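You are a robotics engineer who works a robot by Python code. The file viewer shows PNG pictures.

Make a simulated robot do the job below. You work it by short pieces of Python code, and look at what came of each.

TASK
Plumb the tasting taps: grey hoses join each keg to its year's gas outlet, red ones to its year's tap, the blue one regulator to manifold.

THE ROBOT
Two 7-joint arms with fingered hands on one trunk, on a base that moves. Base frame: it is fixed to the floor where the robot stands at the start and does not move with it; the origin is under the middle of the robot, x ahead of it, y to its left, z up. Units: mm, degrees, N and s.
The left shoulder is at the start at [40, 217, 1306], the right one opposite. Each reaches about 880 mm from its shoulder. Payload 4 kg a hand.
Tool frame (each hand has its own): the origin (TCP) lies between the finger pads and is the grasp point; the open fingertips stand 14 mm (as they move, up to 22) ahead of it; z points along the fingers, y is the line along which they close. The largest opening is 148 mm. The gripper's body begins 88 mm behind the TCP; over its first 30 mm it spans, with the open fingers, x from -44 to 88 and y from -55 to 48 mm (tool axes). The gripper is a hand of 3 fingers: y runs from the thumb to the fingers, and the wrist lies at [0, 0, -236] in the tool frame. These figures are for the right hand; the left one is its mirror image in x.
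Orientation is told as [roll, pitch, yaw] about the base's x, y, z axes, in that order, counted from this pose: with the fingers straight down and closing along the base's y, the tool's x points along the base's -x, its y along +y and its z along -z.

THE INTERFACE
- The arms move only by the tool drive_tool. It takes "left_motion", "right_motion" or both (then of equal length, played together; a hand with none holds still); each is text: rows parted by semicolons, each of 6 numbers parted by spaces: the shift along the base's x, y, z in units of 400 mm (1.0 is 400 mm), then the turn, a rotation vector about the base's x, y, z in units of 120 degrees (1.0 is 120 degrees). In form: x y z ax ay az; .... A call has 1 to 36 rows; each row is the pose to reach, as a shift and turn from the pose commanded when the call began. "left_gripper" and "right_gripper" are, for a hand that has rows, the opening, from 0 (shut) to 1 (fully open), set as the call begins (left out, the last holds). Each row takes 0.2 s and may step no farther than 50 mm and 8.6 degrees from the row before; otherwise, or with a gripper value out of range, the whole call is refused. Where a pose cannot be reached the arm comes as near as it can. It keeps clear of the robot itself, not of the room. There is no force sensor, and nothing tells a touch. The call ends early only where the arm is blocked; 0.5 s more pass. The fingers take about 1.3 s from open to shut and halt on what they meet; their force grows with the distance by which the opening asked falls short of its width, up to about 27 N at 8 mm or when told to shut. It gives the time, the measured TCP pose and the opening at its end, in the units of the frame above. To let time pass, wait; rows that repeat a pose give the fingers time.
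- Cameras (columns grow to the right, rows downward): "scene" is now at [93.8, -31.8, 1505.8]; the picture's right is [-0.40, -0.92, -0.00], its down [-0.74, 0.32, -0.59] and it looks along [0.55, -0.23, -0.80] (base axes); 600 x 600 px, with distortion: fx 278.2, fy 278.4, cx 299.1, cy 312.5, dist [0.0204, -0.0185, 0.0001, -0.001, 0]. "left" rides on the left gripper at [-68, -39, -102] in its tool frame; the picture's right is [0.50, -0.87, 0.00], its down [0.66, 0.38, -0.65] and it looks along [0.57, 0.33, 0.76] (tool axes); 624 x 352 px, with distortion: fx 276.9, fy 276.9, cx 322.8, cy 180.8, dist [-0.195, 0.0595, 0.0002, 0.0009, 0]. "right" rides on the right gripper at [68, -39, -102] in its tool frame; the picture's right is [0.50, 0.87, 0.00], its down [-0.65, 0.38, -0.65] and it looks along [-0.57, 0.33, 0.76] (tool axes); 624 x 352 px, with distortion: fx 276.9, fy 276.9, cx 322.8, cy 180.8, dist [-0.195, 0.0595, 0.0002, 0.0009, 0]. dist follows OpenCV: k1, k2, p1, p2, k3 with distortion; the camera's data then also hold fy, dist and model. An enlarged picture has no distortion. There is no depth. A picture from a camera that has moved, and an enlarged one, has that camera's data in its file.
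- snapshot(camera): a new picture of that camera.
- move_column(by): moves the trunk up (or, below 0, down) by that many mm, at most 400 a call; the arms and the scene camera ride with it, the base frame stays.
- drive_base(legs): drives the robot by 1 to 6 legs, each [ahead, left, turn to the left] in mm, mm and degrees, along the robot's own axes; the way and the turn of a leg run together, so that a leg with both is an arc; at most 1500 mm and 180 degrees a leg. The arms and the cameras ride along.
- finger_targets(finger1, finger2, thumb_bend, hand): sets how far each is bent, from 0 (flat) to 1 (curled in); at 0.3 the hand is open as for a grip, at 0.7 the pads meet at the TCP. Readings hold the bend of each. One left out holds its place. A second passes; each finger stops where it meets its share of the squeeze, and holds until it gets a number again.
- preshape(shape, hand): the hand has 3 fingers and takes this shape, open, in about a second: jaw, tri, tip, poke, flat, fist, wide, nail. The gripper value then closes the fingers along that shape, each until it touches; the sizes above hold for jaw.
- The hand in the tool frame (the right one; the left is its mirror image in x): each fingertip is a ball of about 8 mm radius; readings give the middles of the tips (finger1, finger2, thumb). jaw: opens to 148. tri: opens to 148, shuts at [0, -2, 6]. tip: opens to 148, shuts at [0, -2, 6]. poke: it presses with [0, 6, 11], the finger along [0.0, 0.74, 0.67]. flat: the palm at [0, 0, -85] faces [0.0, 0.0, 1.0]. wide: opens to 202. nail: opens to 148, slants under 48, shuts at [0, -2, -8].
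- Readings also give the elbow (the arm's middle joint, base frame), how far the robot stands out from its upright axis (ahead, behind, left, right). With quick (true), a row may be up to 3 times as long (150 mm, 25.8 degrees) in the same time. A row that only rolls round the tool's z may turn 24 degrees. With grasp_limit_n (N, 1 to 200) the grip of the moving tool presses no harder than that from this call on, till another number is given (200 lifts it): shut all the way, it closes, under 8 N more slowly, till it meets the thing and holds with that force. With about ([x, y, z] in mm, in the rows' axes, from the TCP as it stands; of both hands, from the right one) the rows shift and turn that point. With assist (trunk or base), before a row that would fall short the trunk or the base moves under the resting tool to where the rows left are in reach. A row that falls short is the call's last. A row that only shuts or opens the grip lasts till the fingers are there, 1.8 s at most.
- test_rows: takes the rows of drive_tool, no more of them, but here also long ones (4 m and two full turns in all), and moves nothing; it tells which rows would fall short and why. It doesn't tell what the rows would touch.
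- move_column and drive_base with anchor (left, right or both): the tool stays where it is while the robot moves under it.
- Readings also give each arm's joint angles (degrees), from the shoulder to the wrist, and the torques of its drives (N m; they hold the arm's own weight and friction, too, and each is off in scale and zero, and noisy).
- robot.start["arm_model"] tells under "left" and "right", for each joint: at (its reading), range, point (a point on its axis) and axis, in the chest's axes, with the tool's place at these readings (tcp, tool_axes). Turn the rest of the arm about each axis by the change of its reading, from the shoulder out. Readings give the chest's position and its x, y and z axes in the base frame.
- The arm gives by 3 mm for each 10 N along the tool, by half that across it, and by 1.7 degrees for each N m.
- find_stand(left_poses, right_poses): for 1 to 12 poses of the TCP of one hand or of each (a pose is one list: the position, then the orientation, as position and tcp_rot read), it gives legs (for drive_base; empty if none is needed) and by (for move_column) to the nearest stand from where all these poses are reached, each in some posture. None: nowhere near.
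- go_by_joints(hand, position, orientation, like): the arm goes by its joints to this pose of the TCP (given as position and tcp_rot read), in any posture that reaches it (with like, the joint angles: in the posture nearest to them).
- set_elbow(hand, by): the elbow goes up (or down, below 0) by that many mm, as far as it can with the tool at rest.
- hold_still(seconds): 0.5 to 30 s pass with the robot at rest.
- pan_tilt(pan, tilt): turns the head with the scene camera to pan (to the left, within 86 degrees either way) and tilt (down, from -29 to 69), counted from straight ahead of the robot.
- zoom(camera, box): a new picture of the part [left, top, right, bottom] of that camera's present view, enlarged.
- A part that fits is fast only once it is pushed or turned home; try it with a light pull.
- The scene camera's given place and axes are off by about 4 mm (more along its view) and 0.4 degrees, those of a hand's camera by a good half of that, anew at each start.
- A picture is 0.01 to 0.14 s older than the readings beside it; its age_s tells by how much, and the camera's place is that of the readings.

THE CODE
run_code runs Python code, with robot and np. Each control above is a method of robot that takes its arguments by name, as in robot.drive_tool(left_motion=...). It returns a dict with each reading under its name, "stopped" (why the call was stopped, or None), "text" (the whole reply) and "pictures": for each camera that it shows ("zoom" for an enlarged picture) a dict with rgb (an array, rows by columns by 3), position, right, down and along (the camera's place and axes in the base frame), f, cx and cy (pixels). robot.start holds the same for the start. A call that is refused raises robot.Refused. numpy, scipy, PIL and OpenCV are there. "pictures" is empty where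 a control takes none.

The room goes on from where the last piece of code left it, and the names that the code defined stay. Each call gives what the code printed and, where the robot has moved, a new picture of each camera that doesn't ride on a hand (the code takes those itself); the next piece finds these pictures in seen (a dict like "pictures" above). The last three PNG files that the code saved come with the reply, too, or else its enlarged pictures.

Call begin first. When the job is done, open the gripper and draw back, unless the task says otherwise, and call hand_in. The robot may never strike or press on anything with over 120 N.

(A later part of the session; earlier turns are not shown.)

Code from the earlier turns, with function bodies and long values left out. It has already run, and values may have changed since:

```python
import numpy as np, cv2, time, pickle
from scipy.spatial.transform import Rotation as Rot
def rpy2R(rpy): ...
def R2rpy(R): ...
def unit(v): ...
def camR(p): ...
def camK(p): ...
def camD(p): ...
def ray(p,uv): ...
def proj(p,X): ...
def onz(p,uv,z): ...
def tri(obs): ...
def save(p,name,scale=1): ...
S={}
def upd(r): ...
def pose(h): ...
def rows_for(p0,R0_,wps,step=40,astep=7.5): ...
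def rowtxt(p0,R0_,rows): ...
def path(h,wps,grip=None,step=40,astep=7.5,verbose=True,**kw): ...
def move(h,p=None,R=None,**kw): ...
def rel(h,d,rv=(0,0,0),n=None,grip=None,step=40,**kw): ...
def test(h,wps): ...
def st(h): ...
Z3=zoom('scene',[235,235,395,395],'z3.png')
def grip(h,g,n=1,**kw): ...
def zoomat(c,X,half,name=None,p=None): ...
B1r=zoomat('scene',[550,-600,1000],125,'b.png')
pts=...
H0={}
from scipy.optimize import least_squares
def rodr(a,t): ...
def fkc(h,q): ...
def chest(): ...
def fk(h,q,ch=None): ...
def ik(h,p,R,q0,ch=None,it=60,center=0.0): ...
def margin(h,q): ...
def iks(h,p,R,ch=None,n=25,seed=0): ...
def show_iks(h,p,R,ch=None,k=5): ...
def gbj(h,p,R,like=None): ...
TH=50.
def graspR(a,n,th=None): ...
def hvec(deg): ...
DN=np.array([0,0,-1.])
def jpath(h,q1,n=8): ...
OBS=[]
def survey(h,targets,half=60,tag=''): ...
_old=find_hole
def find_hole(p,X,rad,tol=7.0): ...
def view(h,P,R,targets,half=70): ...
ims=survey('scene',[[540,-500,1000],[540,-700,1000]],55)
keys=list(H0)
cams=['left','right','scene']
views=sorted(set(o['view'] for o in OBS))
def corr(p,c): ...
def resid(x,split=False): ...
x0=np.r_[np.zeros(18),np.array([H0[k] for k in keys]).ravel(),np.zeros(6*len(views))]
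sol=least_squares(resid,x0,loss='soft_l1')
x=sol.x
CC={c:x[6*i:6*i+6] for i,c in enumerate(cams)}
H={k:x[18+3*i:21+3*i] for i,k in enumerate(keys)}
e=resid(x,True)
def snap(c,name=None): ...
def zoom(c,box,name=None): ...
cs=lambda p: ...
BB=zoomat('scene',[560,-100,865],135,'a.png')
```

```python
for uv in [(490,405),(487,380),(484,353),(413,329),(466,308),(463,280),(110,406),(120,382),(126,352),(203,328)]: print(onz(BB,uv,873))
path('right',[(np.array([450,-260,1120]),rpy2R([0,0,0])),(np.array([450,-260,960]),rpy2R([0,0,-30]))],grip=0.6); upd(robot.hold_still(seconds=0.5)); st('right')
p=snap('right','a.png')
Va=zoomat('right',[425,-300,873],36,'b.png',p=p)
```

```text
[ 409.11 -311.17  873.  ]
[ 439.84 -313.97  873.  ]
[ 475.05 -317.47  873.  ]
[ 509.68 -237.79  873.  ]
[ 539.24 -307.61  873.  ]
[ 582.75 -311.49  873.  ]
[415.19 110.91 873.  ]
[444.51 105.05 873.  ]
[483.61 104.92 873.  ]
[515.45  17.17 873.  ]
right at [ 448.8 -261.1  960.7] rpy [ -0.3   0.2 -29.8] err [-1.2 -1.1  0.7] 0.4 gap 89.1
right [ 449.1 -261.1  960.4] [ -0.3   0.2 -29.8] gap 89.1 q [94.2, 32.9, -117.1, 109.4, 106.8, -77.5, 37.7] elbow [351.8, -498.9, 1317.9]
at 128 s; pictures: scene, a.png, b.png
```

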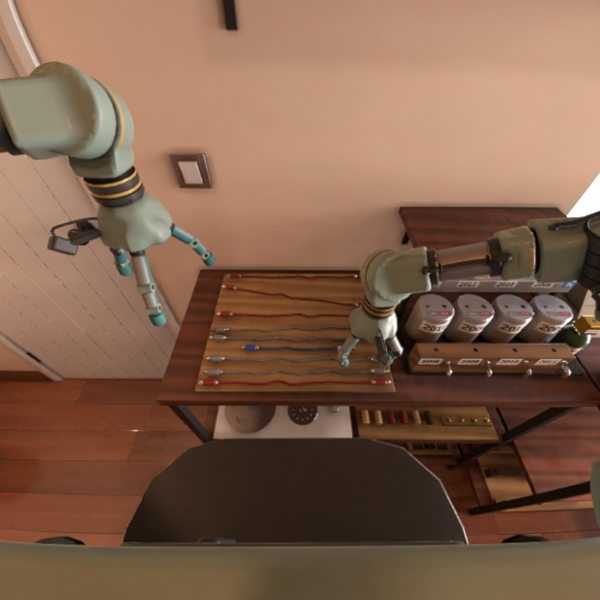

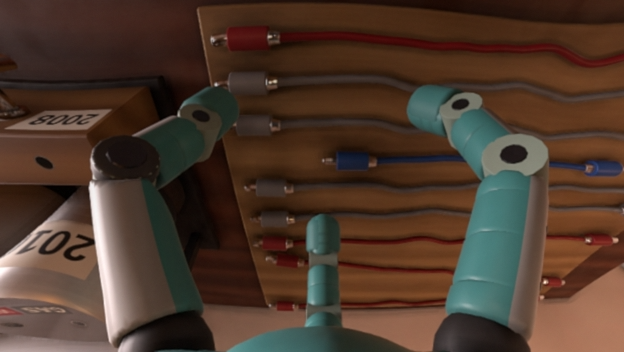

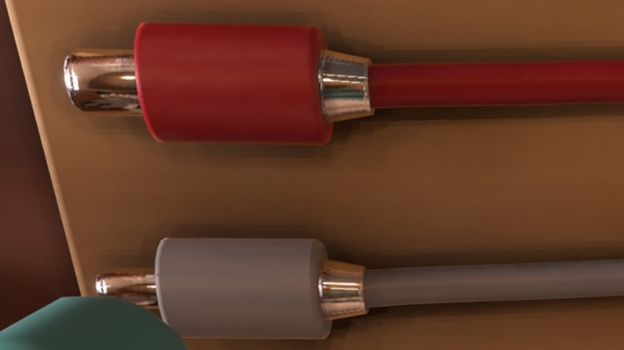

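```python
lib4 = r'''
from scipy.ndimage import map_coordinates
from scipy.spatial import ConvexHull
PR_=8.0; PL_=27.0; PIN=12.0
def basis(a):
    a=unit(a);u=unit(np.cross(a,[0,0,1.] if abs(a[2])<0.9 else [1.,0,0]));return u,np.cross(a,u)
def circ(c,a,r,n=48):
    u,v=basis(a);t=np.linspace(0,2*np.pi,n,endpoint=False);return c+r*(np.outer(np.cos(t),u)+np.outer(np.sin(t),v))
def pproj(p,X):
    if 'M' not in p: p['M']=camR(p)
    Y=(np.atleast_2d(X)-p['position'])@p['M'].T
    return np.c_[p['f']*Y[:,0]/Y[:,2]+p['cx'],p['f']*Y[:,1]/Y[:,2]+p['cy']]
def hull(p,c,a,r,L,n=48):
    q=pproj(p,np.vstack([circ(c+a*L/2,a,r,n),circ(c-a*L/2,a,r,n)]));return q[ConvexHull(q).vertices]
def sdist(poly,P):
    d=np.roll(poly,-1,0)-poly;nrm=np.c_[d[:,1],-d[:,0]];nrm/=np.linalg.norm(nrm,axis=1)[:,None]+1e-12
    return (P@nrm.T-(poly*nrm).sum(1)).max(1)
def samples(poly,n=90):
    d=np.roll(poly,-1,0)-poly;l=np.linalg.norm(d,axis=1);cl=np.r_[0,np.cumsum(l)]
    s=np.linspace(0,cl[-1],n,endpoint=False);i=np.searchsorted(cl,s,'right')-1
    return poly[i]+d[i]*((s-cl[i])/l[i])[:,None],np.c_[d[i,1],-d[i,0]]/l[i][:,None]
def chroma(rgb):
    g=cv2.GaussianBlur(rgb.astype(np.float32),(0,0),1.0)+6;return np.dstack([np.log(g[...,0]/g[...,1]),np.log(g[...,2]/g[...,1])]),g.mean(2)
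def like(p,col,c,a):
    ch,lum=chroma(p['rgb']);teal=(ch[...,0]<-0.12)&(ch[...,1]<0.22)
    if col=='red': L=np.clip((ch[...,0]-0.65)/0.35,0,1)*np.clip((ch[...,1]+0.22)/0.15,0,1)
    elif col=='blue': L=np.clip((ch[...,1]-0.12)/0.25,0,1)
    else:
        m=np.zeros(lum.shape,np.uint8);cv2.fillConvexPoly(m,hull(p,c,a,5,18).astype(np.int32),1)
        m=(m>0)&~teal&(ch[...,1]>-0.27)&(ch[...,0]<0.55)
        c0=np.median(ch[m],0) if m.sum()>10 else np.array([0.3,-0.1])
        d=np.hypot((ch[...,0]-c0[0])/0.17,(ch[...,1]-c0[1])/0.15);L=np.clip(1.7-d*0.9,0,1)
    return L.astype(np.float32),cv2.dilate(teal.astype(np.uint8),np.ones((3,3))).astype(np.float32)
def edges(p,Lk,teal,c,a,r,L,wmm):
    s=p['f']/((c-p['position'])@p['along']);P,N=samples(hull(p,c,a,r,L))
    w=max(3,wmm*s);k=max(2,int(0.7*s));t=np.arange(-int(w)-k,int(w)+k+1)
    X=P[:,None]+N[:,None]*t[None,:,None];V=map_coordinates(Lk,[X[...,1],X[...,0]],order=1,cval=np.nan);T=map_coordinates(teal,[X[...,1],X[...,0]],order=1)
    pin=hull(p,c+a*(L/2+6),a,4.6,12,16);col=hull(p,c-a*(L/2+10),a,5.2,20,16);out=[]
    for i in range(len(P)):
        v=V[i]
        if np.isnan(v).any(): continue
        cs=np.r_[0,np.cumsum(v)];j=np.arange(k,len(t)-k+1);sc=(2*cs[j]-cs[j-k]-cs[j+k])/k
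        b=np.argmax(sc-0.15*np.abs(t[0]+j-0.5)/w)
        if sc[b]<0.42: continue
        jj=j[b]
        if T[i,jj-k:jj+k].max()>0.5: continue
        ins,ou=v[jj-k:jj].max(),v[jj:jj+k].min()
        e=t[jj-k]-0.5+np.clip((v[jj-k:jj+k]-ou)/(ins-ou),0,1).sum();q=P[i]+N[i]*e
        if sdist(pin,q[None])[0]<0 or sdist(col,q[None])[0]<0: continue
        out.append(q)
    return np.array(out).reshape(-1,2),s
def fit_plug(ps,col,c,a,sig=(5,5,5),asig=10,free=False,ws=(5,3,1.5,1.0),Rs=None,aprior=None):
    c0=np.array(c,float);a0=unit(a);u,v=basis(a0);Rs=np.eye(3) if Rs is None else Rs
    def un(x): return c0+x[:3],unit(a0+np.radians(x[3])*u+np.radians(x[4])*v),PR_+x[5],PL_+x[6]
    x=np.zeros(7)
    for w in ws:
        cc,aa,r,L=un(x);E=[edges(p,*like(p,col,cc,aa),cc,aa,r,L,w) for p in ps]
        def f(x):
            cc,aa,r,L=un(x)
            o=[sdist(hull(p,cc,aa,r,L),e)/s/(0.15*max(1,w)*max(1,3/s)) for p,(e,s) in zip(ps,E) if len(e)]
            ex=[] if aprior is None else [np.degrees(aa@aprior[0])/aprior[1]]
            return np.concatenate(o+[np.zeros(0)]),np.r_[(Rs.T@x[:3])/np.array(sig),x[3:5]/asig,x[5:]/(2 if free else 0.02),ex]
        def g(x):
            d,pr=f(x);return np.r_[np.sign(d)*np.sqrt(np.log1p(d*d))*0.6,pr]
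        x=least_squares(g,x,diff_step=None,x_scale=1.0,max_nfev=25).x
    cc,aa,r,L=un(x)
    info=[(len(e),round(float(np.median(np.abs(sdist(hull(p,cc,aa,r,L),e)))/s),2)) if len(e) else (0,0) for p,(e,s) in zip(ps,E)]
    return dict(c=cc,a=aa,r=r,L=L,E=[e for e,s in E],info=info)
def draw_plug(p,c,a,col='grey',E=None,im=None,r=None,L=None):
    im=p['rgb'].copy() if im is None else im; r=r or PR_; L=L or PL_
    for poly in (hull(p,c,a,r,L),hull(p,c+a*(L/2+PIN/2),a,4.2 if col=='red' else 3,PIN)):
        cv2.polylines(im,[np.round(poly*16).astype(np.int32)],True,(0,255,0),1,cv2.LINE_AA,4)
    if E is not None:
        for q in E: cv2.circle(im,(int(round(q[0])),int(round(q[1]))),1,(255,255,0),-1)
    return im
def tile(ims,n=2,h=350):
    ims=[cv2.resize(i,(int(i.shape[1]*h/i.shape[0]),h),interpolation=cv2.INTER_AREA) if i.shape[0]!=h else i for i in ims]
    rows=[np.hstack(ims[i:i+n]) for i in range(0,len(ims),n)];W=max(r.shape[1] for r in rows)
    return np.vstack([np.pad(r,((0,0),(0,W-r.shape[1]),(0,0))) for r in rows])
'''
open('lib4.py','w').write(lib4); exec(lib4)
move('right',[470,-250,965],graspR([0,-1,0],DN,25)); upd(robot.hold_still(seconds=0.5)); st('right')
p=snap('right')
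Vb=zoomat('right',[425,-312,873],45,p=p)
ims=[p['rgb']]
for col,c in [('red',[409,-311,873]),('grey',[440,-314,873])]:
    f=fit_plug([Va,Vb],col,c,[0,-1,0],free=True,ws=(6,5,3,1.5,1)); print({k:v for k,v in f.items() if k!='E'})
    ims+=[draw_plug(V,f['c'],f['a'],col,E,r=f['r'],L=f['L']) for V,E in zip([Va,Vb],f['E'])]
save(tile(ims[1:]+ims[:1]),'a.png')
```

```text
right at [ 471.  -247.6  963.7] rpy [-25.1   0.1  -0.1] err [ 1.   2.4 -1.3] 0.2 gap 89.5
right [ 471.1 -247.2  963.5] [-25.1   0.1  -0.1] gap 89.5 q [96.7, 12.0, -124.3, 96.3, 119.2, -97.7, 21.9] elbow [397.1, -376.7, 1332.9]
{'c': array([ 407.72, -310.57,  880.98]), 'a': array([-0.02, -1.  ,  0.02]), 'r': np.float64(7.211173892407925), 'L': np.float64(23.627376931946362), 'info': [(65, 0.07), (19, 0.08)]}
{'c': array([ 438.44, -314.04,  880.04]), 'a': array([-0.01, -1.  ,  0.01]), 'r': np.float64(7.808444001238073), 'L': np.float64(25.267032681039115), 'info': [(61, 0.05), (67, 0.07)]}
at 130 s; pictures: scene, a.png
```

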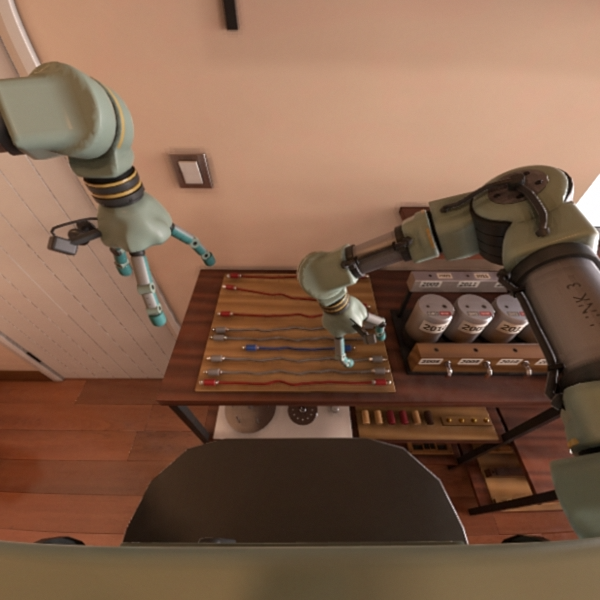

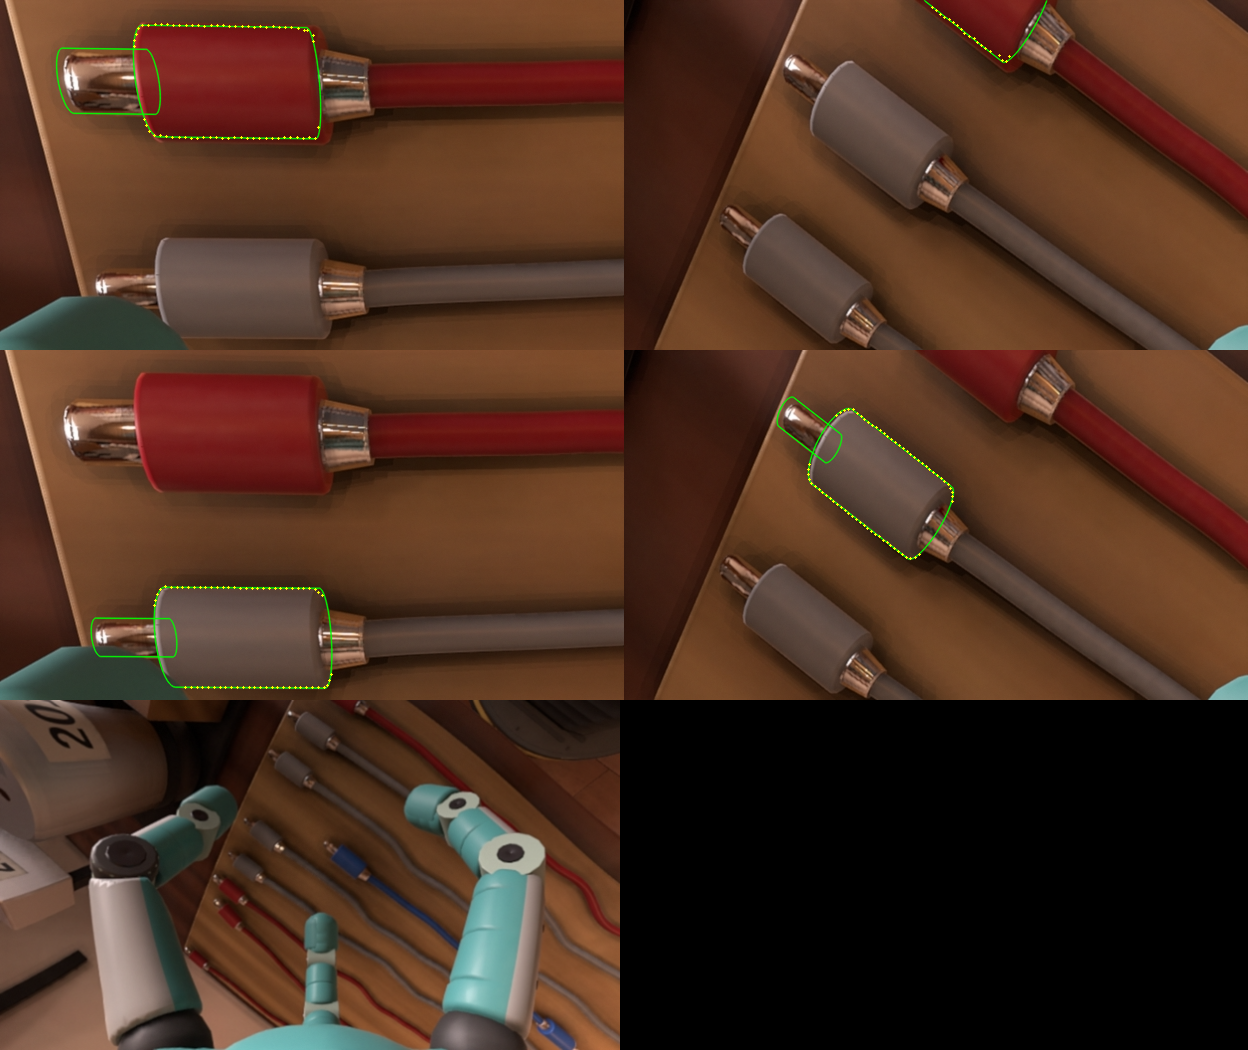

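```python
PR_=7.85; PL_=25.4; PIN=11.5; ZB=880.0
G=np.array([0,9.1,6.0])
def fing(h,f=None,t=None,f2=None):
    a=dict(hand=h)
    if f is not None: a['finger1']=float(f); a['finger2']=float(f if f2 is None else f2)
    if t is not None: a['thumb_bend']=float(t)
    r=upd(robot.finger_targets(**a)); return r
def wait(s=0.5): return upd(robot.hold_still(seconds=s))
def tips(h): return np.array(S[h+'_fingertips'])
def gpos(h): p,R=pose(h); return p+R@G
def gmove(h,g,R,**kw): return move(h,np.array(g,float)-R@G,R,**kw)
def settle(h,g,R,tol=0.5,n=3):
    for i in range(n):
        wait(0.5); p,Rc=pose(h)
        if np.linalg.norm(gpos(h)-g)<tol and np.degrees(Rot.from_matrix(R@Rc.T).magnitude())<0.4: break
        gmove(h,g,R,verbose=False)
    return gpos(h)-g
fing('right',0.5,1.0); fing('right',0.62); wait(); print(tips('right'),S['right_bend'])
c=onz(BB,(484,353),880); print(c)
R=graspR([0,-1,0],DN)
print(test('right',[(c+[0,2,50]-R@G,R),(c+[0,2,0]-R@G,R)]))
gmove('right',c+[0,2,45],R); wait(); st('right')
p=snap('right'); V=zoomat('right',c,45,p=p)
f=fit_plug([V],'grey',c,[0,-1,0],sig=(5,5,0.3),aprior=(np.array([0,0,1.]),1.0)); print({k:v for k,v in f.items() if k!='E'})
save(tile([p['rgb'],draw_plug(V,f['c'],f['a'],'grey',f['E'][0])]),'a.png')
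```

```text
[[ 19.9  11.3   5.7]
 [-20.3  12.    6.5]
 [  0.1  28.6 -38.7]] [0.62, 0.62, 1.0]
[ 471.01 -315.15  880.  ]
every row is in reach
right fingertips at the last pose, as now bent (base frame): [[451.0, -313.0, 878.0], [491.0, -313.0, 878.0], [470.0, -268.0, 894.0]]
right at [ 470.9 -314.5  935.7] rpy [-49.7  -0.4   0.3] err [-0.11 -0.1  -0.13] 0.6 gap 36.7
right [ 471.1 -314.5  935.4] [-49.7  -0.5   0.4] gap 36.7 q [88.0, 4.9, -132.5, 85.8, 123.5, -118.8, 33.3] elbow [403.9, -332.3, 1276.1]
{'c': array([ 471.39, -314.8 ,  880.  ]), 'a': array([-0.02, -1.  , -0.  ]), 'r': np.float64(7.850202436833901), 'L': np.float64(25.400002812956018), 'info': [(25, 0.03)]}
at 135 s; pictures: scene, a.png
```

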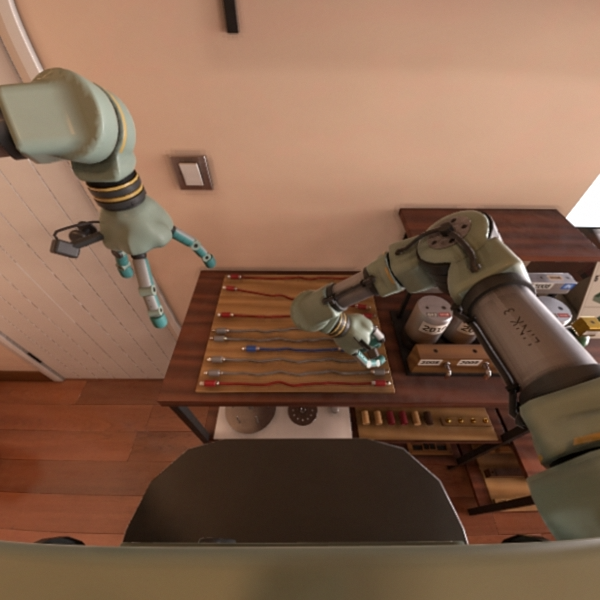

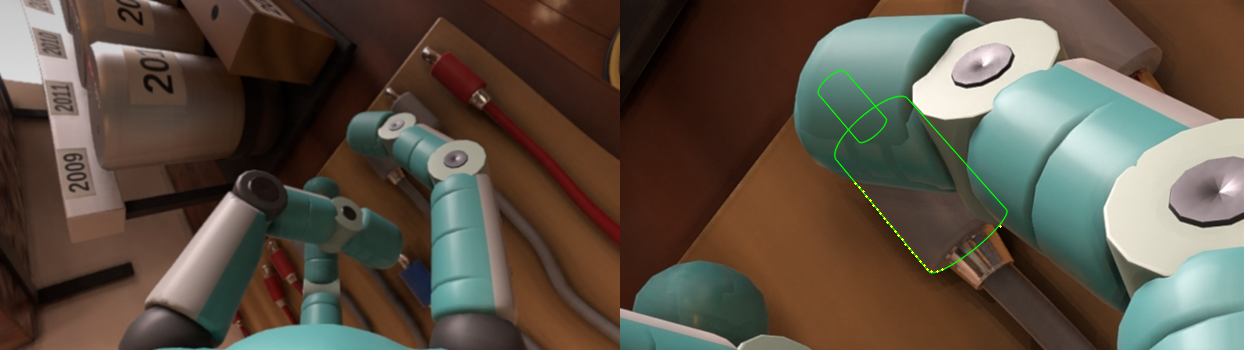

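```python
c,a=f['c'],unit(f['a']*[1,1,0]); R=graspR(a,DN); g=c-2*a
gmove('right',g+[0,0,18],R); print(settle('right',g+[0,0,18],R))
ims=[snap('right')['rgb']]
rel('right',[0,0,-15],n=4); wait(); print(gpos('right')-g, S['right_joint torques'])
rel('right',[0,0,-2.5],n=2); wait(); print(gpos('right')-g, S['right_joint torques'],tips('right'))
p=snap('right'); V=zoomat('right',c,55,p=p); Zs=zoomat('scene',c,40)
save(tile(ims+[p['rgb'],draw_plug(V,c,a),Zs['rgb']]),'a.png')
```

```text
right at [ 470.5 -317.4  906.3] rpy [-49.8   0.1  -1.2] err [-0.9  -3.34 -2.53] 0.2 gap 37.2
[0.44 1.47 0.07]
[1.07 0.98 3.47] [18.91, 0.29, 3.89, 1.43, 0.15, -0.45, 0.04]
[-1.45  1.79  1.77] [17.96, 0.09, 3.19, 0.98, 0.09, -0.45, 0.11] [[ 19.4  11.6   6. ]
 [-20.3  12.    6.5]
 [  0.2  28.8 -39. ]]
at 145 s; pictures: scene, a.png
```

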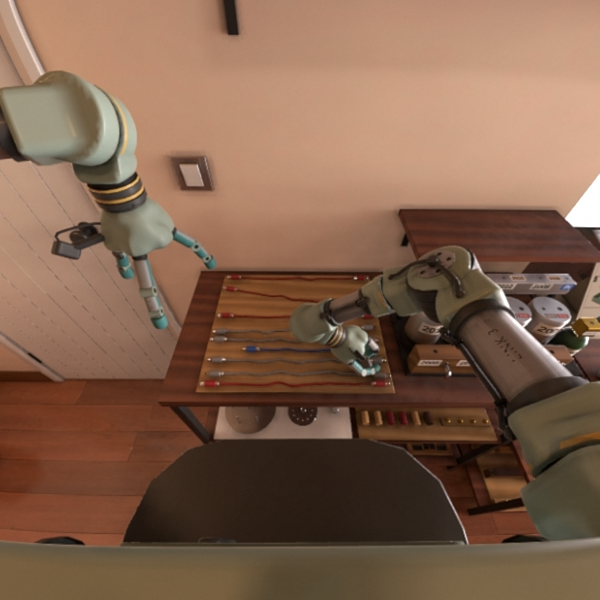

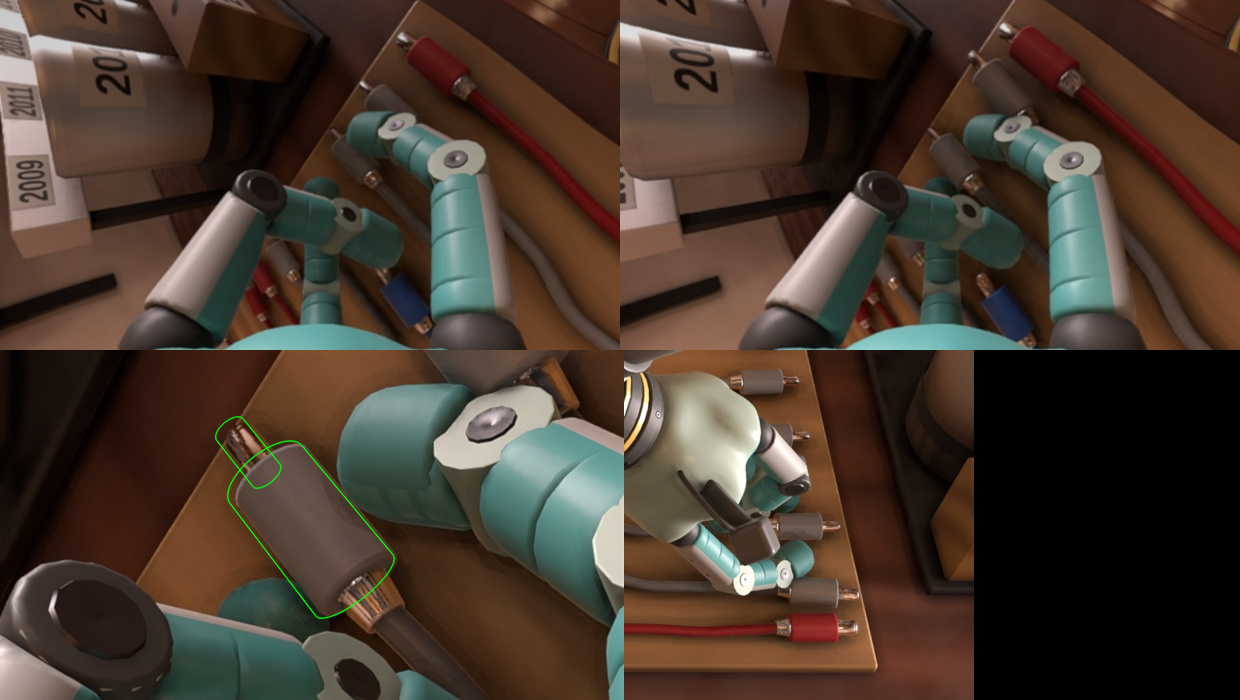

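```python
rel('right',[1,-0.5,-1],n=2); wait(); print(gpos('right')-g)
r=fing('right',0.72); wait(1); print(gpos('right')-g,tips('right'),S['right_bend'],S['right_finger_gap'])
print(r['text'])
p=snap('right'); V=zoomat('right',c,55,p=p)
ims=[draw_plug(V,c,a)]
rel('right',[0,0,30],n=4); wait(); print(gpos('right')-g,tips('right'))
p=snap('right'); V=zoomat('right',gpos('right'),55,p=p); Zs=zoomat('scene',c+[0,60,20],70)
save(tile(ims+[V['rgb'],p['rgb'],Zs['rgb']]),'a.png')
```

```text
[1.03 2.88 0.97]
[ 0.79  1.78 -1.13] [[ 15.6   5.5   7.6]
 [ -9.4   2.1   7. ]
 [ -0.7  29.1 -37.7]] [0.65, 0.69, 1.0] 38.9
t: 147.9
left_position: [454.8, 117.7, 1183.7]
left_tcp_rot: [0.1, 0.1, 159.7]
left_finger_gap: 146.9
left_shape: jaw
left_bend: [0.3, 0.3, 0.29]
left_fingertips: [[-71.0, 41.0, 6.2], [71.4, 40.7, 5.2], [0.4, -81.5, 5.8]]
left_joint angles: [118.5, 45.1, -109.1, 110.9, 140.5, -102.0, -16.3]
left_joint torques: [13.7, -2.6, 6.57, -0.26, 0.07, 0.35, 0.18]
left_elbow: [294.3, 351.0, 1435.8]
right_position: [472.1, -312.4, 889.6]
right_tcp_rot: [-49.9, 0.0, -0.8]
right_finger_gap: 38.9
right_shape: fingers
right_bend: [0.65, 0.69, 1.0]
right_fingertips: [[15.6, 5.5, 7.6], [-9.4, 2.1, 7.0], [-0.7, 29.1, -37.7]]
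right_joint angles: [79.5, 4.7, -128.9, 77.2, 119.0, -121.6, 32.3]
right_joint torques: [19.2, -0.39, 4.16, 0.53, 0.13, -0.56, 0.02]
right_elbow: [391.3, -329.2, 1225.3]
trunk travel left (down, up): [-481.0, 25.0]
robot x, y, heading: [-2.6, -101.4, -0.6]
stands out: [537.0, 276.0, 530.0, 298.0]
chest position: [5.0, -100.1, 1311.7]
chest axes: [[0.9999, -0.0132, -0.0047], [0.0132, 0.9999, -0.0011], [0.0047, 0.001, 1.0]]
head pan, tilt: [0.0, 50.1]
[ 2.39  2.48 29.07] [[ 15.6   5.5   7.6]
 [ -9.4   2.1   7. ]
 [ -0.4  28.8 -38. ]]
at 151 s; pictures: scene, a.png
```

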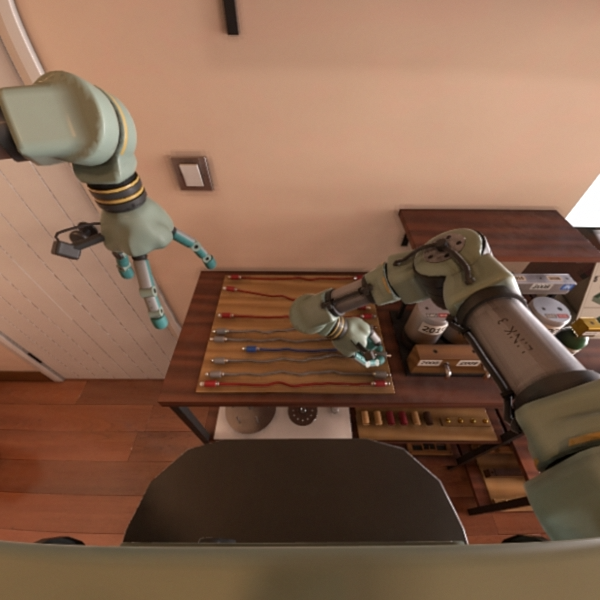

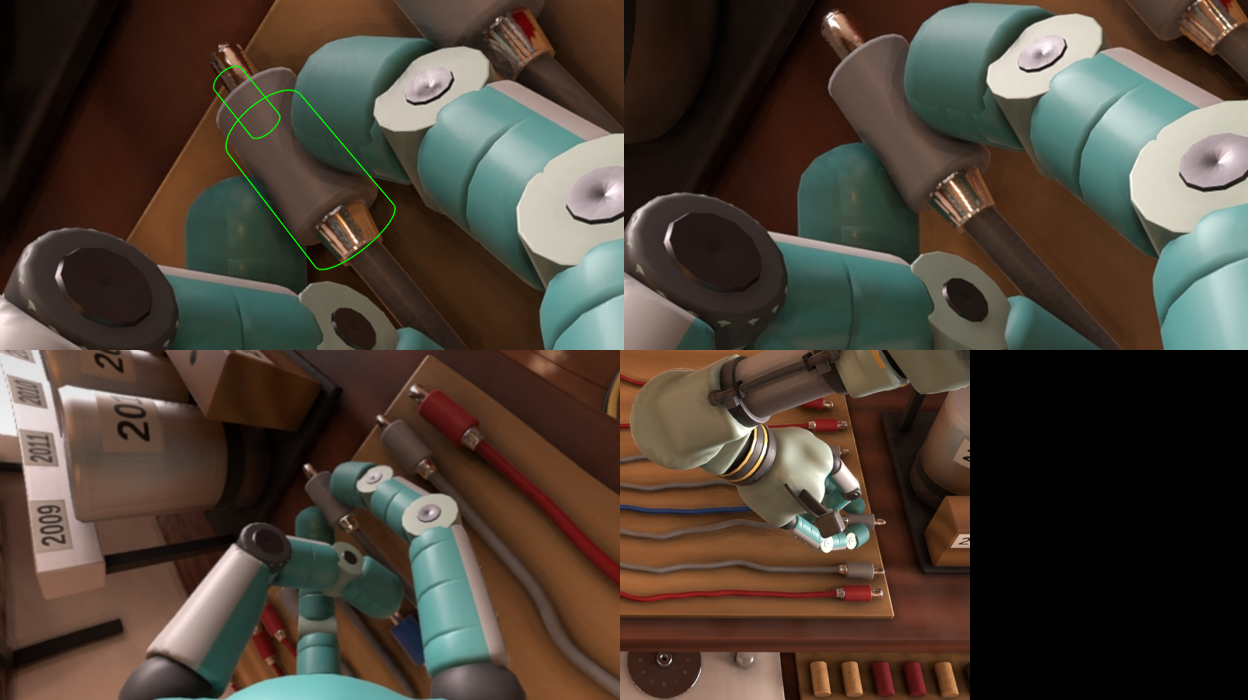

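```python
AT=np.array([0,-np.cos(np.radians(TH)),np.sin(np.radians(TH))])
INH={}
def inhand(h,col,extra=(),first=False,half=48,sig=(2,3,3),asig=8,show=None):
    P,R=pose(h); tp=tips(h)
    if first or h not in INH:
        m=(tp[0]+tp[1])/2; INH[h]=(m+2*AT,AT.copy())
    ct,at=INH[h]; c=P+R@ct; a=R@at
    ps=[zoomat(h,c,half)]
    for e in extra:
        ps.append(zoomat(e,c,18 if e=='scene' else 30))
    f=fit_plug(ps[:1],col,c,a,sig=sig,asig=asig,Rs=R,ws=(4,2.5,1.2,0.8))
    INH[h]=(R.T@(f['c']-P),R.T@f['a']); ct,at=INH[h]
    print(h,'in hand c',ct,'pitch %.1f side %.1f'%(np.degrees(np.arctan2(at[2],-at[1])),np.degrees(np.arcsin(at[0]))),f['info'],'tips',tp[:2].ravel())
    return [draw_plug(p,f['c'],f['a'],col,f['E'][0] if i==0 else None) for i,p in enumerate(ps)]
ims=inhand('right','grey',['scene'],first=True)
gmove('right',[470,-270,990],graspR([0,-1,0],DN)); wait()
ims+=inhand('right','grey',['scene'])
path('right',[(np.array([470,-265,1010]),graspR(DN,hvec(90))),(np.array([470,-260,1010]),graspR(DN,hvec(45)))]); wait(); st('right')
ims+=inhand('right','grey',['scene'])
save(tile(ims),'a.png')
```

```text
right in hand c [ 2.9   2.9  13.35] pitch 50.1 side 4.5 [(30, 0.05)] tips [15.6  5.5  7.6 -9.4  2.1  7. ]
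right at [ 470.7 -270.3  999.3] rpy [-49.9   0.   -0.2] err [ 0.7   0.95 -1.53] 0.2 gap 39.4
right in hand c [ 1.76  2.33 12.44] pitch 46.0 side 5.9 [(28, 0.02)] tips [15.6  5.5  7.6 -9.4  2.1  7. ]
right at [ 468.6 -262.6 1011.9] rpy [ 39.9   0.1 -44.8] err [-1.4 -2.6  1.9] 0.2 gap 37.5
right [ 468.6 -262.5 1012. ] [ 39.9   0.  -44.8] gap 36.8 q [59.1, 57.8, -74.8, 128.2, 70.3, -63.7, 44.8] elbow [224.5, -616.0, 1201.7]
right in hand c [ 1.76  2.33 12.44] pitch 46.0 side 5.9 [(0, 0)] tips [ 7.8  4.5  6.1 -2.9  1.9  3.3]
at 159 s; pictures: scene, a.png
```

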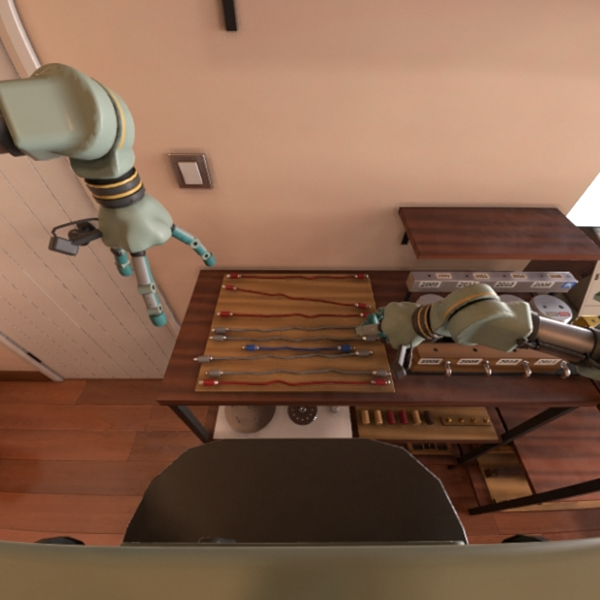

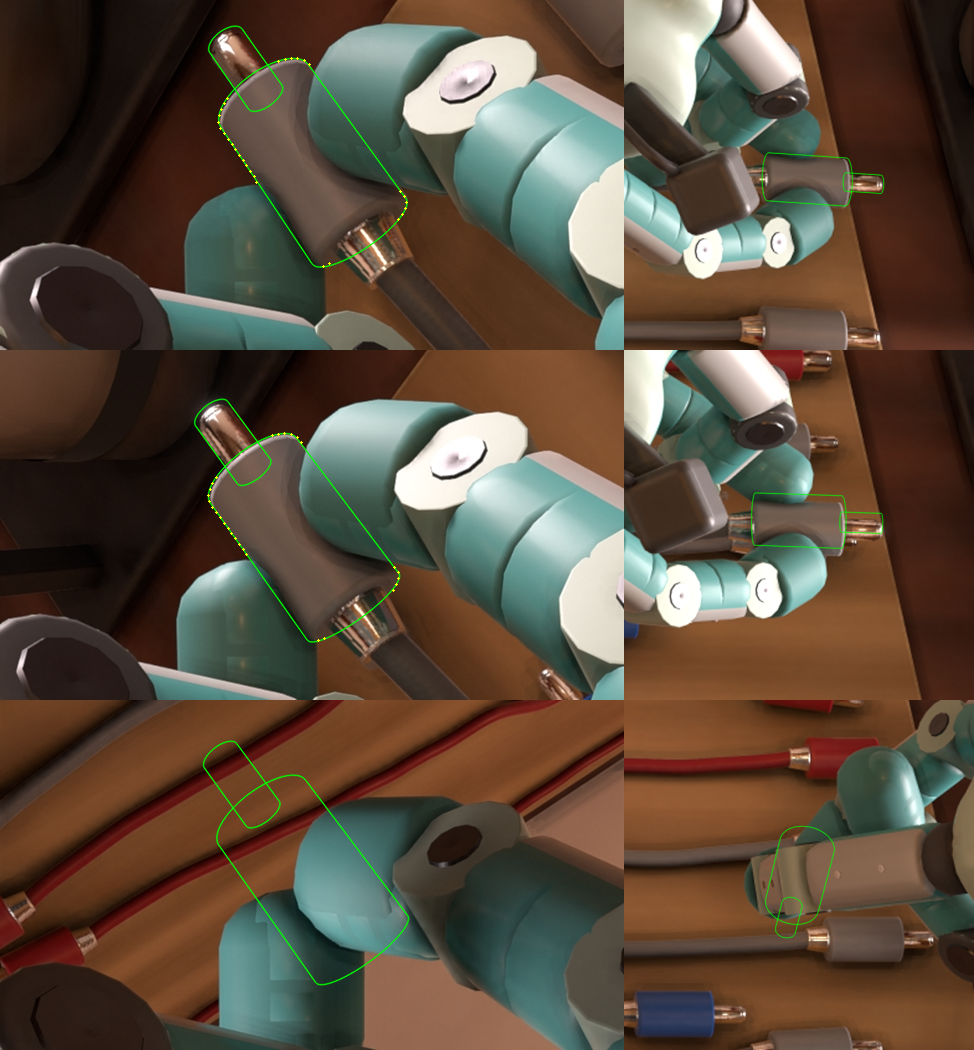

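```python
move('right',[450,-300,1120],[0,0,0]); upd(robot.preshape(shape='jaw',hand='right')); st('right')
BB2=zoomat('scene',[500,-100,875],125,'a.png')
z1=zoomat('scene',[480,-220,875],55); z2=zoomat('scene',[480,30,875],55)
save(np.hstack([z2['rgb'],z1['rgb']]),'b.png')
```

```text
right at [ 450.1 -300.2 1121.6] rpy [-0.1 -0.1 -0.2] err [ 0.1 -0.2  1.6] 0.2 gap 35.8
right [ 450.2 -300.2 1121.6] [-0.1 -0.1 -0.3] gap 98.5 q [98.1, 43.0, -91.0, 113.1, 133.4, -112.0, 16.2] elbow [317.3, -551.3, 1346.7]
at 162 s; pictures: scene, a.png, b.png
```

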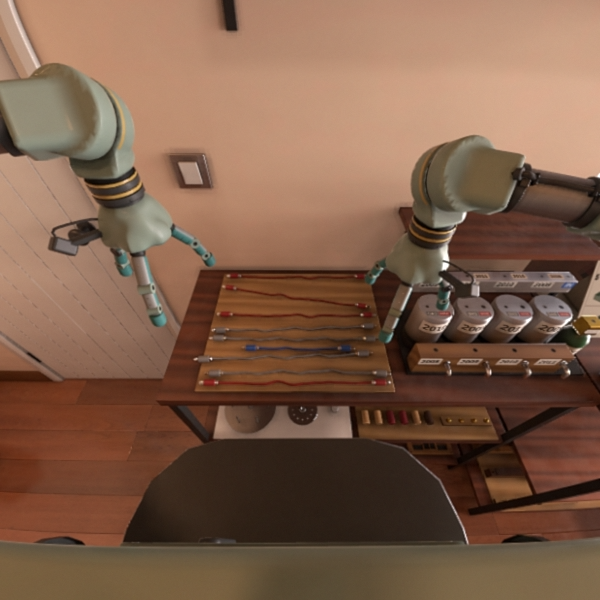

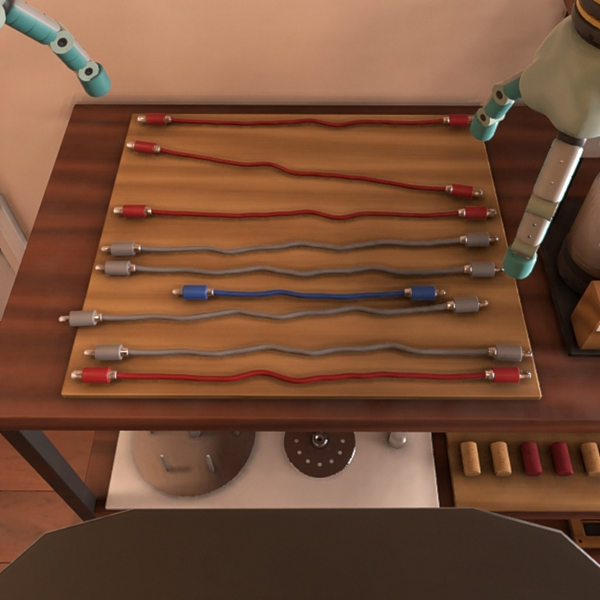

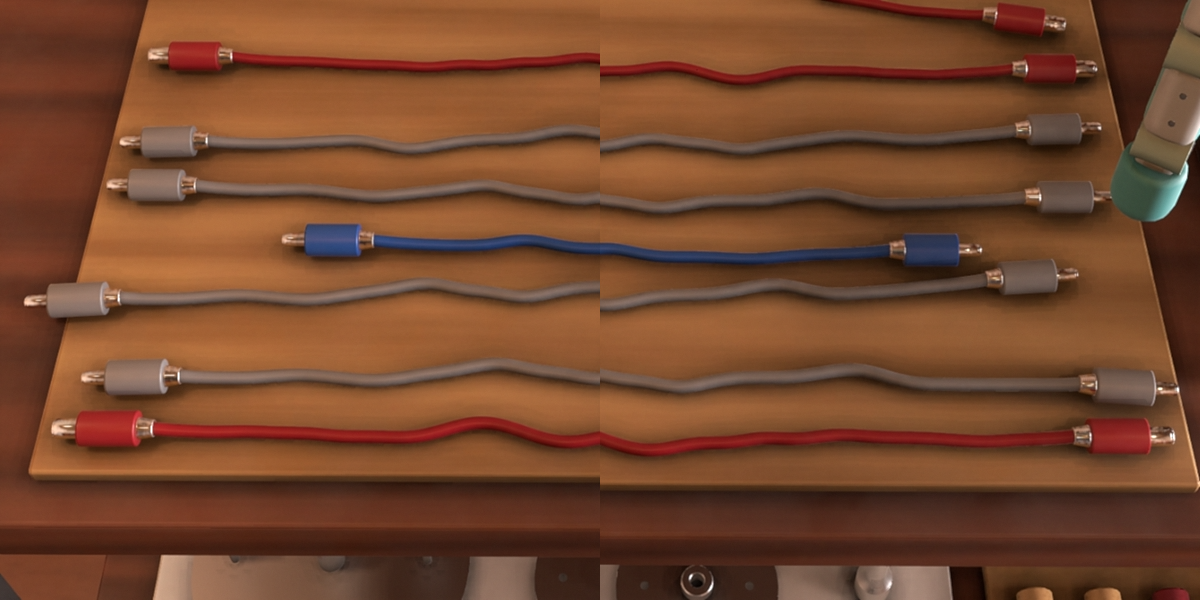

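```python
SG={'right':1.,'left':-1.}
def frame(a,n):
    a=unit(a);n=np.array(n,float);n=unit(n-a*(n@a));return np.array([a,n,np.cross(a,n)]).T
def gR(h,a,n,th=40,rho=0,at=None):
    t=np.radians(th);s=SG[h]
    a_t=np.array([s*np.cos(t),0,np.sin(t)]) if at is None else at
    n_t=np.array([-s*np.sin(t),0,np.cos(t)]); r=np.radians(rho)
    n_t=n_t*np.cos(r)-np.array([0,1,0])*np.sin(r)
    return frame(a,n)@frame(a_t,n_t).T
G=np.array([0,-9.,6])
Rp=gR('right',[0,-1,0],DN,40,10); print(Rp,R2rpy(Rp))
q0=S['right_joint angles']
for P,R in [([490,-280,880],Rp),([470,-280,1030],Rp),([470,-280,1030],gR('right',DN,hvec(60))),([500,-280,1050],gR('right',DN,hvec(0)))]:
    q0,e=ik('right',np.array(P)-R@G,R,q0,center=0.3,it=100); print(np.round(q0),e)
fing('right',0.70,0.56); wait(1); print(tips('right'),S['right_bend'])
fing('right',0.74); wait(1); print(tips('right'),S['right_bend'])
fing('right',0.70); wait(1); print(tips('right'),S['right_bend'])
p=snap('right','a.png')
```

```text
[[ 0.11 -0.98 -0.13]
 [-0.77  0.   -0.64]
 [ 0.63  0.17 -0.75]] [12.96 39.27 98.29]
[  74.    7. -112.   68.  120. -129.  -71.] 2.7824583084944593e-06
[  99.    8. -123.   89.  142. -125.  -65.] 4.489850975499277e-06
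[ 51.  65. -66. 122.  91. -45. -90.] 2.1762538598522535e-06
[  61.   43.  -80.  138.   58. -118.   33.] 1.3571827432125395e-05
[[  6.5   4.5   5.7]
 [ -6.2   4.7   6.3]
 [  0.2 -33.3   5.6]] [0.7, 0.7, 0.56]
[[  6.    0.9   3.3]
 [ -5.8   0.3   3.9]
 [  0.2 -33.3   5.6]] [0.71, 0.71, 0.56]
[[  8.3   4.9   5.9]
 [ -7.3   3.3   6.1]
 [  0.2 -33.3   5.6]] [0.7, 0.7, 0.56]
at 169 s; pictures: scene, a.png
```

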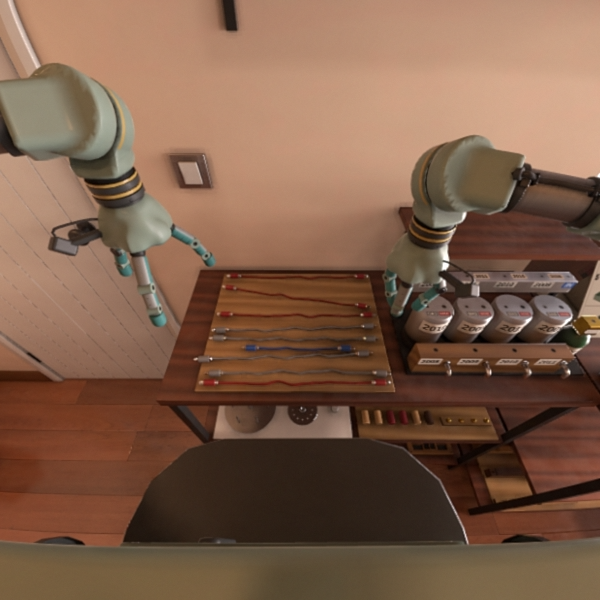

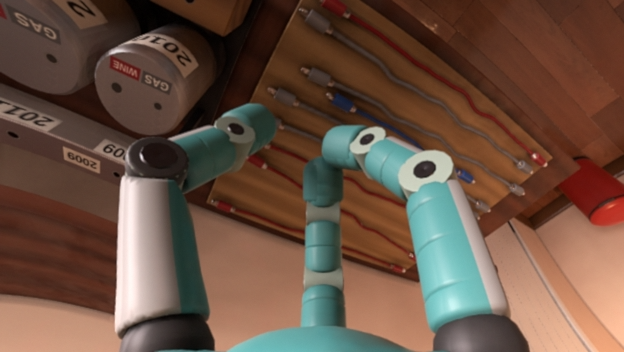

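```python
GA=np.array([0,-12.5,6]); G=GA.copy()
c=onz(BB2,(465,304),880); c2=onz(BB2,(486,302.5),880); print(c,c2)
a=unit(c2-c); a=unit([0.05,-1,0])
R=gR('right',a,DN,40,10)
path('right',[(np.array([470,-270,1050]),rpy2R([0,15,60])),(c-3.5*a+[0,0,45]-R@G,R)]); wait(); st('right')
tgt=c-3.5*a+[0,0,45]
for i in range(8):
    e=tgt-gpos('right'); print(e,S['chest position'],S['right_elbow'],S['right_tcp_rot'])
    rel('right',e,n=1); e1=tgt-gpos('right'); wait(0.5); print('   ',e1)
p=snap('right'); V=zoomat('right',c,45,p=p)
f=fit_plug([V],'grey',c,a,sig=(5,5,1.0),aprior=(np.array([0,0,1.]),2.0)); print({k:v for k,v in f.items() if k!='E'})
save(tile([p['rgb'],draw_plug(V,f['c'],f['a'],'grey',f['E'][0])]),'a.png')
```

```text
[ 489.65 -282.08  880.  ] [ 491.17 -305.52  880.  ]
right at [ 478.1 -273.7  930.2] rpy [ 13.2  39.2 101.2] err [ 0.31  1.61 -1.5 ] 0.2 gap 23.8
right [ 478.1 -273.9  930.2] [ 13.2  39.2 101.2] gap 23.8 q [75.6, 10.0, -105.6, 78.2, 127.8, -142.3, -59.3] elbow [385.2, -356.6, 1211.4]
[-0.29 -1.39  1.54] [5.0, -99.4, 1310.8] [385.2, -356.6, 1211.4] [13.2, 39.2, 101.2]
    [ 1.41  0.41 -0.06]
[ 1.51  0.51 -0.16] [5.0, -99.5, 1310.8] [386.0, -361.1, 1213.6] [13.2, 39.2, 101.2]
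    [-0.49  0.11 -1.06]
[-0.69  0.11 -1.16] [5.0, -99.5, 1310.8] [387.3, -362.1, 1215.5] [13.2, 39.2, 101.2]
    [-0.29 -0.39  1.64]
[-0.19 -0.59  1.74] [5.0, -99.5, 1310.8] [389.3, -359.1, 1215.7] [13.2, 39.2, 101.2]
    [-0.39  1.01 -0.36]
[-0.39  1.11 -0.56] [5.0, -99.5, 1310.8] [388.6, -362.1, 1214.6] [13.2, 39.2, 101.2]
    [ 0.01  0.91 -2.86]
[-0.59 -0.99 -1.06] [5.0, -99.5, 1310.8] [388.4, -359.8, 1212.6] [13.2, 39.2, 101.2]
    [1.51 1.21 0.44]
[1.71 1.21 0.64] [5.0, -99.5, 1310.8] [389.7, -356.1, 1213.3] [13.2, 39.2, 101.2]
    [-1.39 -0.79 -0.46]
[-1.39 -0.79 -0.46] [5.0, -99.5, 1310.8] [386.8, -358.8, 1216.3] [13.2, 39.2, 101.2]
    [-1.39 -0.89 -0.36]
{'c': array([ 492.36, -282.37,  879.83]), 'a': array([ 0.04, -1.  , -0.  ]), 'r': np.float64(7.849890773183613), 'L': np.float64(25.39965699390277), 'info': [(35, 0.02)]}
at 182 s; pictures: scene, a.png
```

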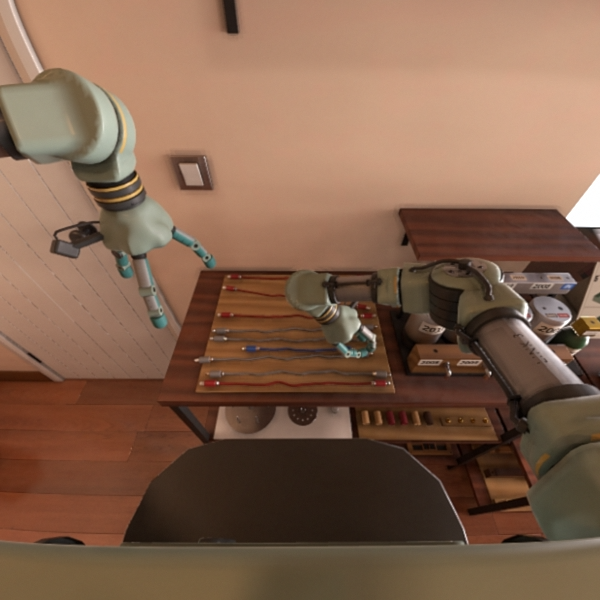

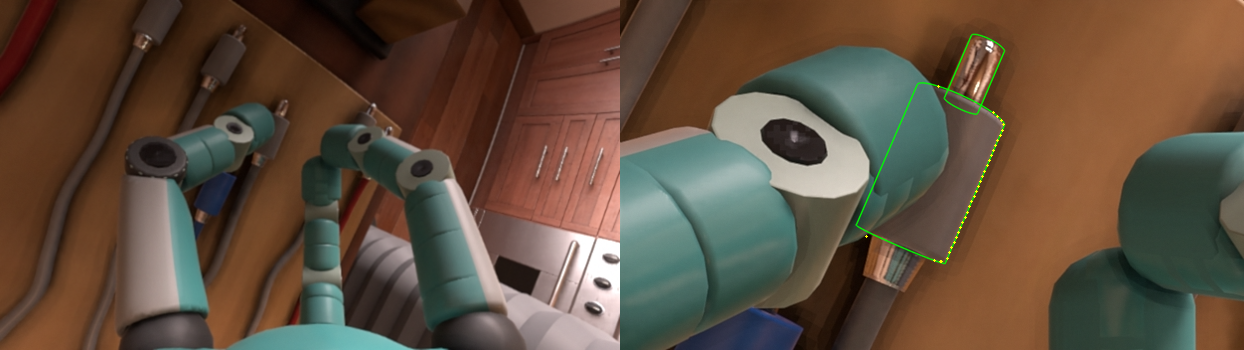

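```python
seenv=set()
for o in OBS:
    if o['cam']!='scene' and o['view'] not in seenv:
        seenv.add(o['view']); P,R_=o['tcp']; print(o['cam'],R_.T@(o['p']['position']-P), R_.T@o['p']['along'])
c=f['c']; a=unit(f['a']*[1,1,0])
rec=[]
for i,d in enumerate([[0,0,0],[0,1,0],[0,1,0],[0,-2,0],[0,0,1],[0,0,-1],[-1,0,0],[1,0,0]]):
    rel('right',d,n=1); wait(0.5)
    V=zoomat('right',c,45,p=p)
    ff=fit_plug([V],'grey',c,a,sig=(5,5,0.05),asig=0.05,ws=(2.5,1,0.8))
    print(d,'tcp',pose('right')[0],'cam',V['position'],'plug',ff['c'],'plug-cam',ff['c']-V['position'])
```

```text
right [  67.71  -39.72 -100.88] [-0.57  0.33  0.76]
right [  69.24  -39.67 -102.25] [-0.57  0.33  0.76]
right [  67.64  -39.44 -101.64] [-0.57  0.33  0.76]
right [ 67.68 -40.54 -99.94] [-0.57  0.33  0.76]
right [  68.58  -38.92 -100.36] [-0.57  0.33  0.76]
right [  66.56  -38.33 -103.18] [-0.57  0.33  0.76]
left [ -68.58  -38.94 -101.87] [0.57 0.32 0.76]
left [ -67.94  -38.36 -100.89] [0.57 0.33 0.76]
left [ -67.81  -40.68 -101.24] [0.57 0.33 0.76]
left [ -68.31  -40.   -102.07] [0.57 0.33 0.76]
left [ -66.61  -38.06 -103.74] [0.56 0.33 0.76]
[0, 0, 0] tcp [ 478.7 -274.6  932.7] cam [ 538.51 -258.73 1046.11] plug [ 492.38 -282.43  879.83] plug-cam [ -46.13  -23.7  -166.29]
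[0, 1, 0] tcp [ 478.7 -274.6  932.7] cam [ 538.51 -258.63 1046.11] plug [ 492.39 -282.37  879.83] plug-cam [ -46.12  -23.74 -166.29]
[0, 1, 0] tcp [ 477.7 -272.2  931.3] cam [ 539.01 -256.43 1045.61] plug [ 492.96 -281.89  879.83] plug-cam [ -46.06  -25.46 -165.79]
[0, -2, 0] tcp [ 475.8 -276.6  930.9] cam [ 537.81 -260.13 1044.21] plug [ 493.23 -282.74  879.83] plug-cam [ -44.58  -22.61 -164.39]
[0, 0, 1] tcp [ 475.8 -276.6  930.9] cam [ 537.91 -260.13 1044.21] plug [ 493.32 -282.75  879.83] plug-cam [ -44.59  -22.62 -164.39]
[0, 0, -1] tcp [ 475.8 -276.5  930.9] cam [ 537.91 -260.03 1044.21] plug [ 493.33 -282.71  879.83] plug-cam [ -44.59  -22.68 -164.39]
[-1, 0, 0] tcp [ 475.7 -274.5  931.4] cam [ 536.51 -259.93 1044.62] plug [ 492.92 -283.45  879.83] plug-cam [ -43.59  -23.52 -164.79]
[1, 0, 0] tcp [ 477.2 -275.2  929.8] cam [ 537.71 -259.43 1044.81] plug [ 492.81 -283.    879.83] plug-cam [ -44.9   -23.57 -164.99]
at 190 s; pictures: scene, 303_zoom.png, 306_zoom.png, 309_zoom.png
```

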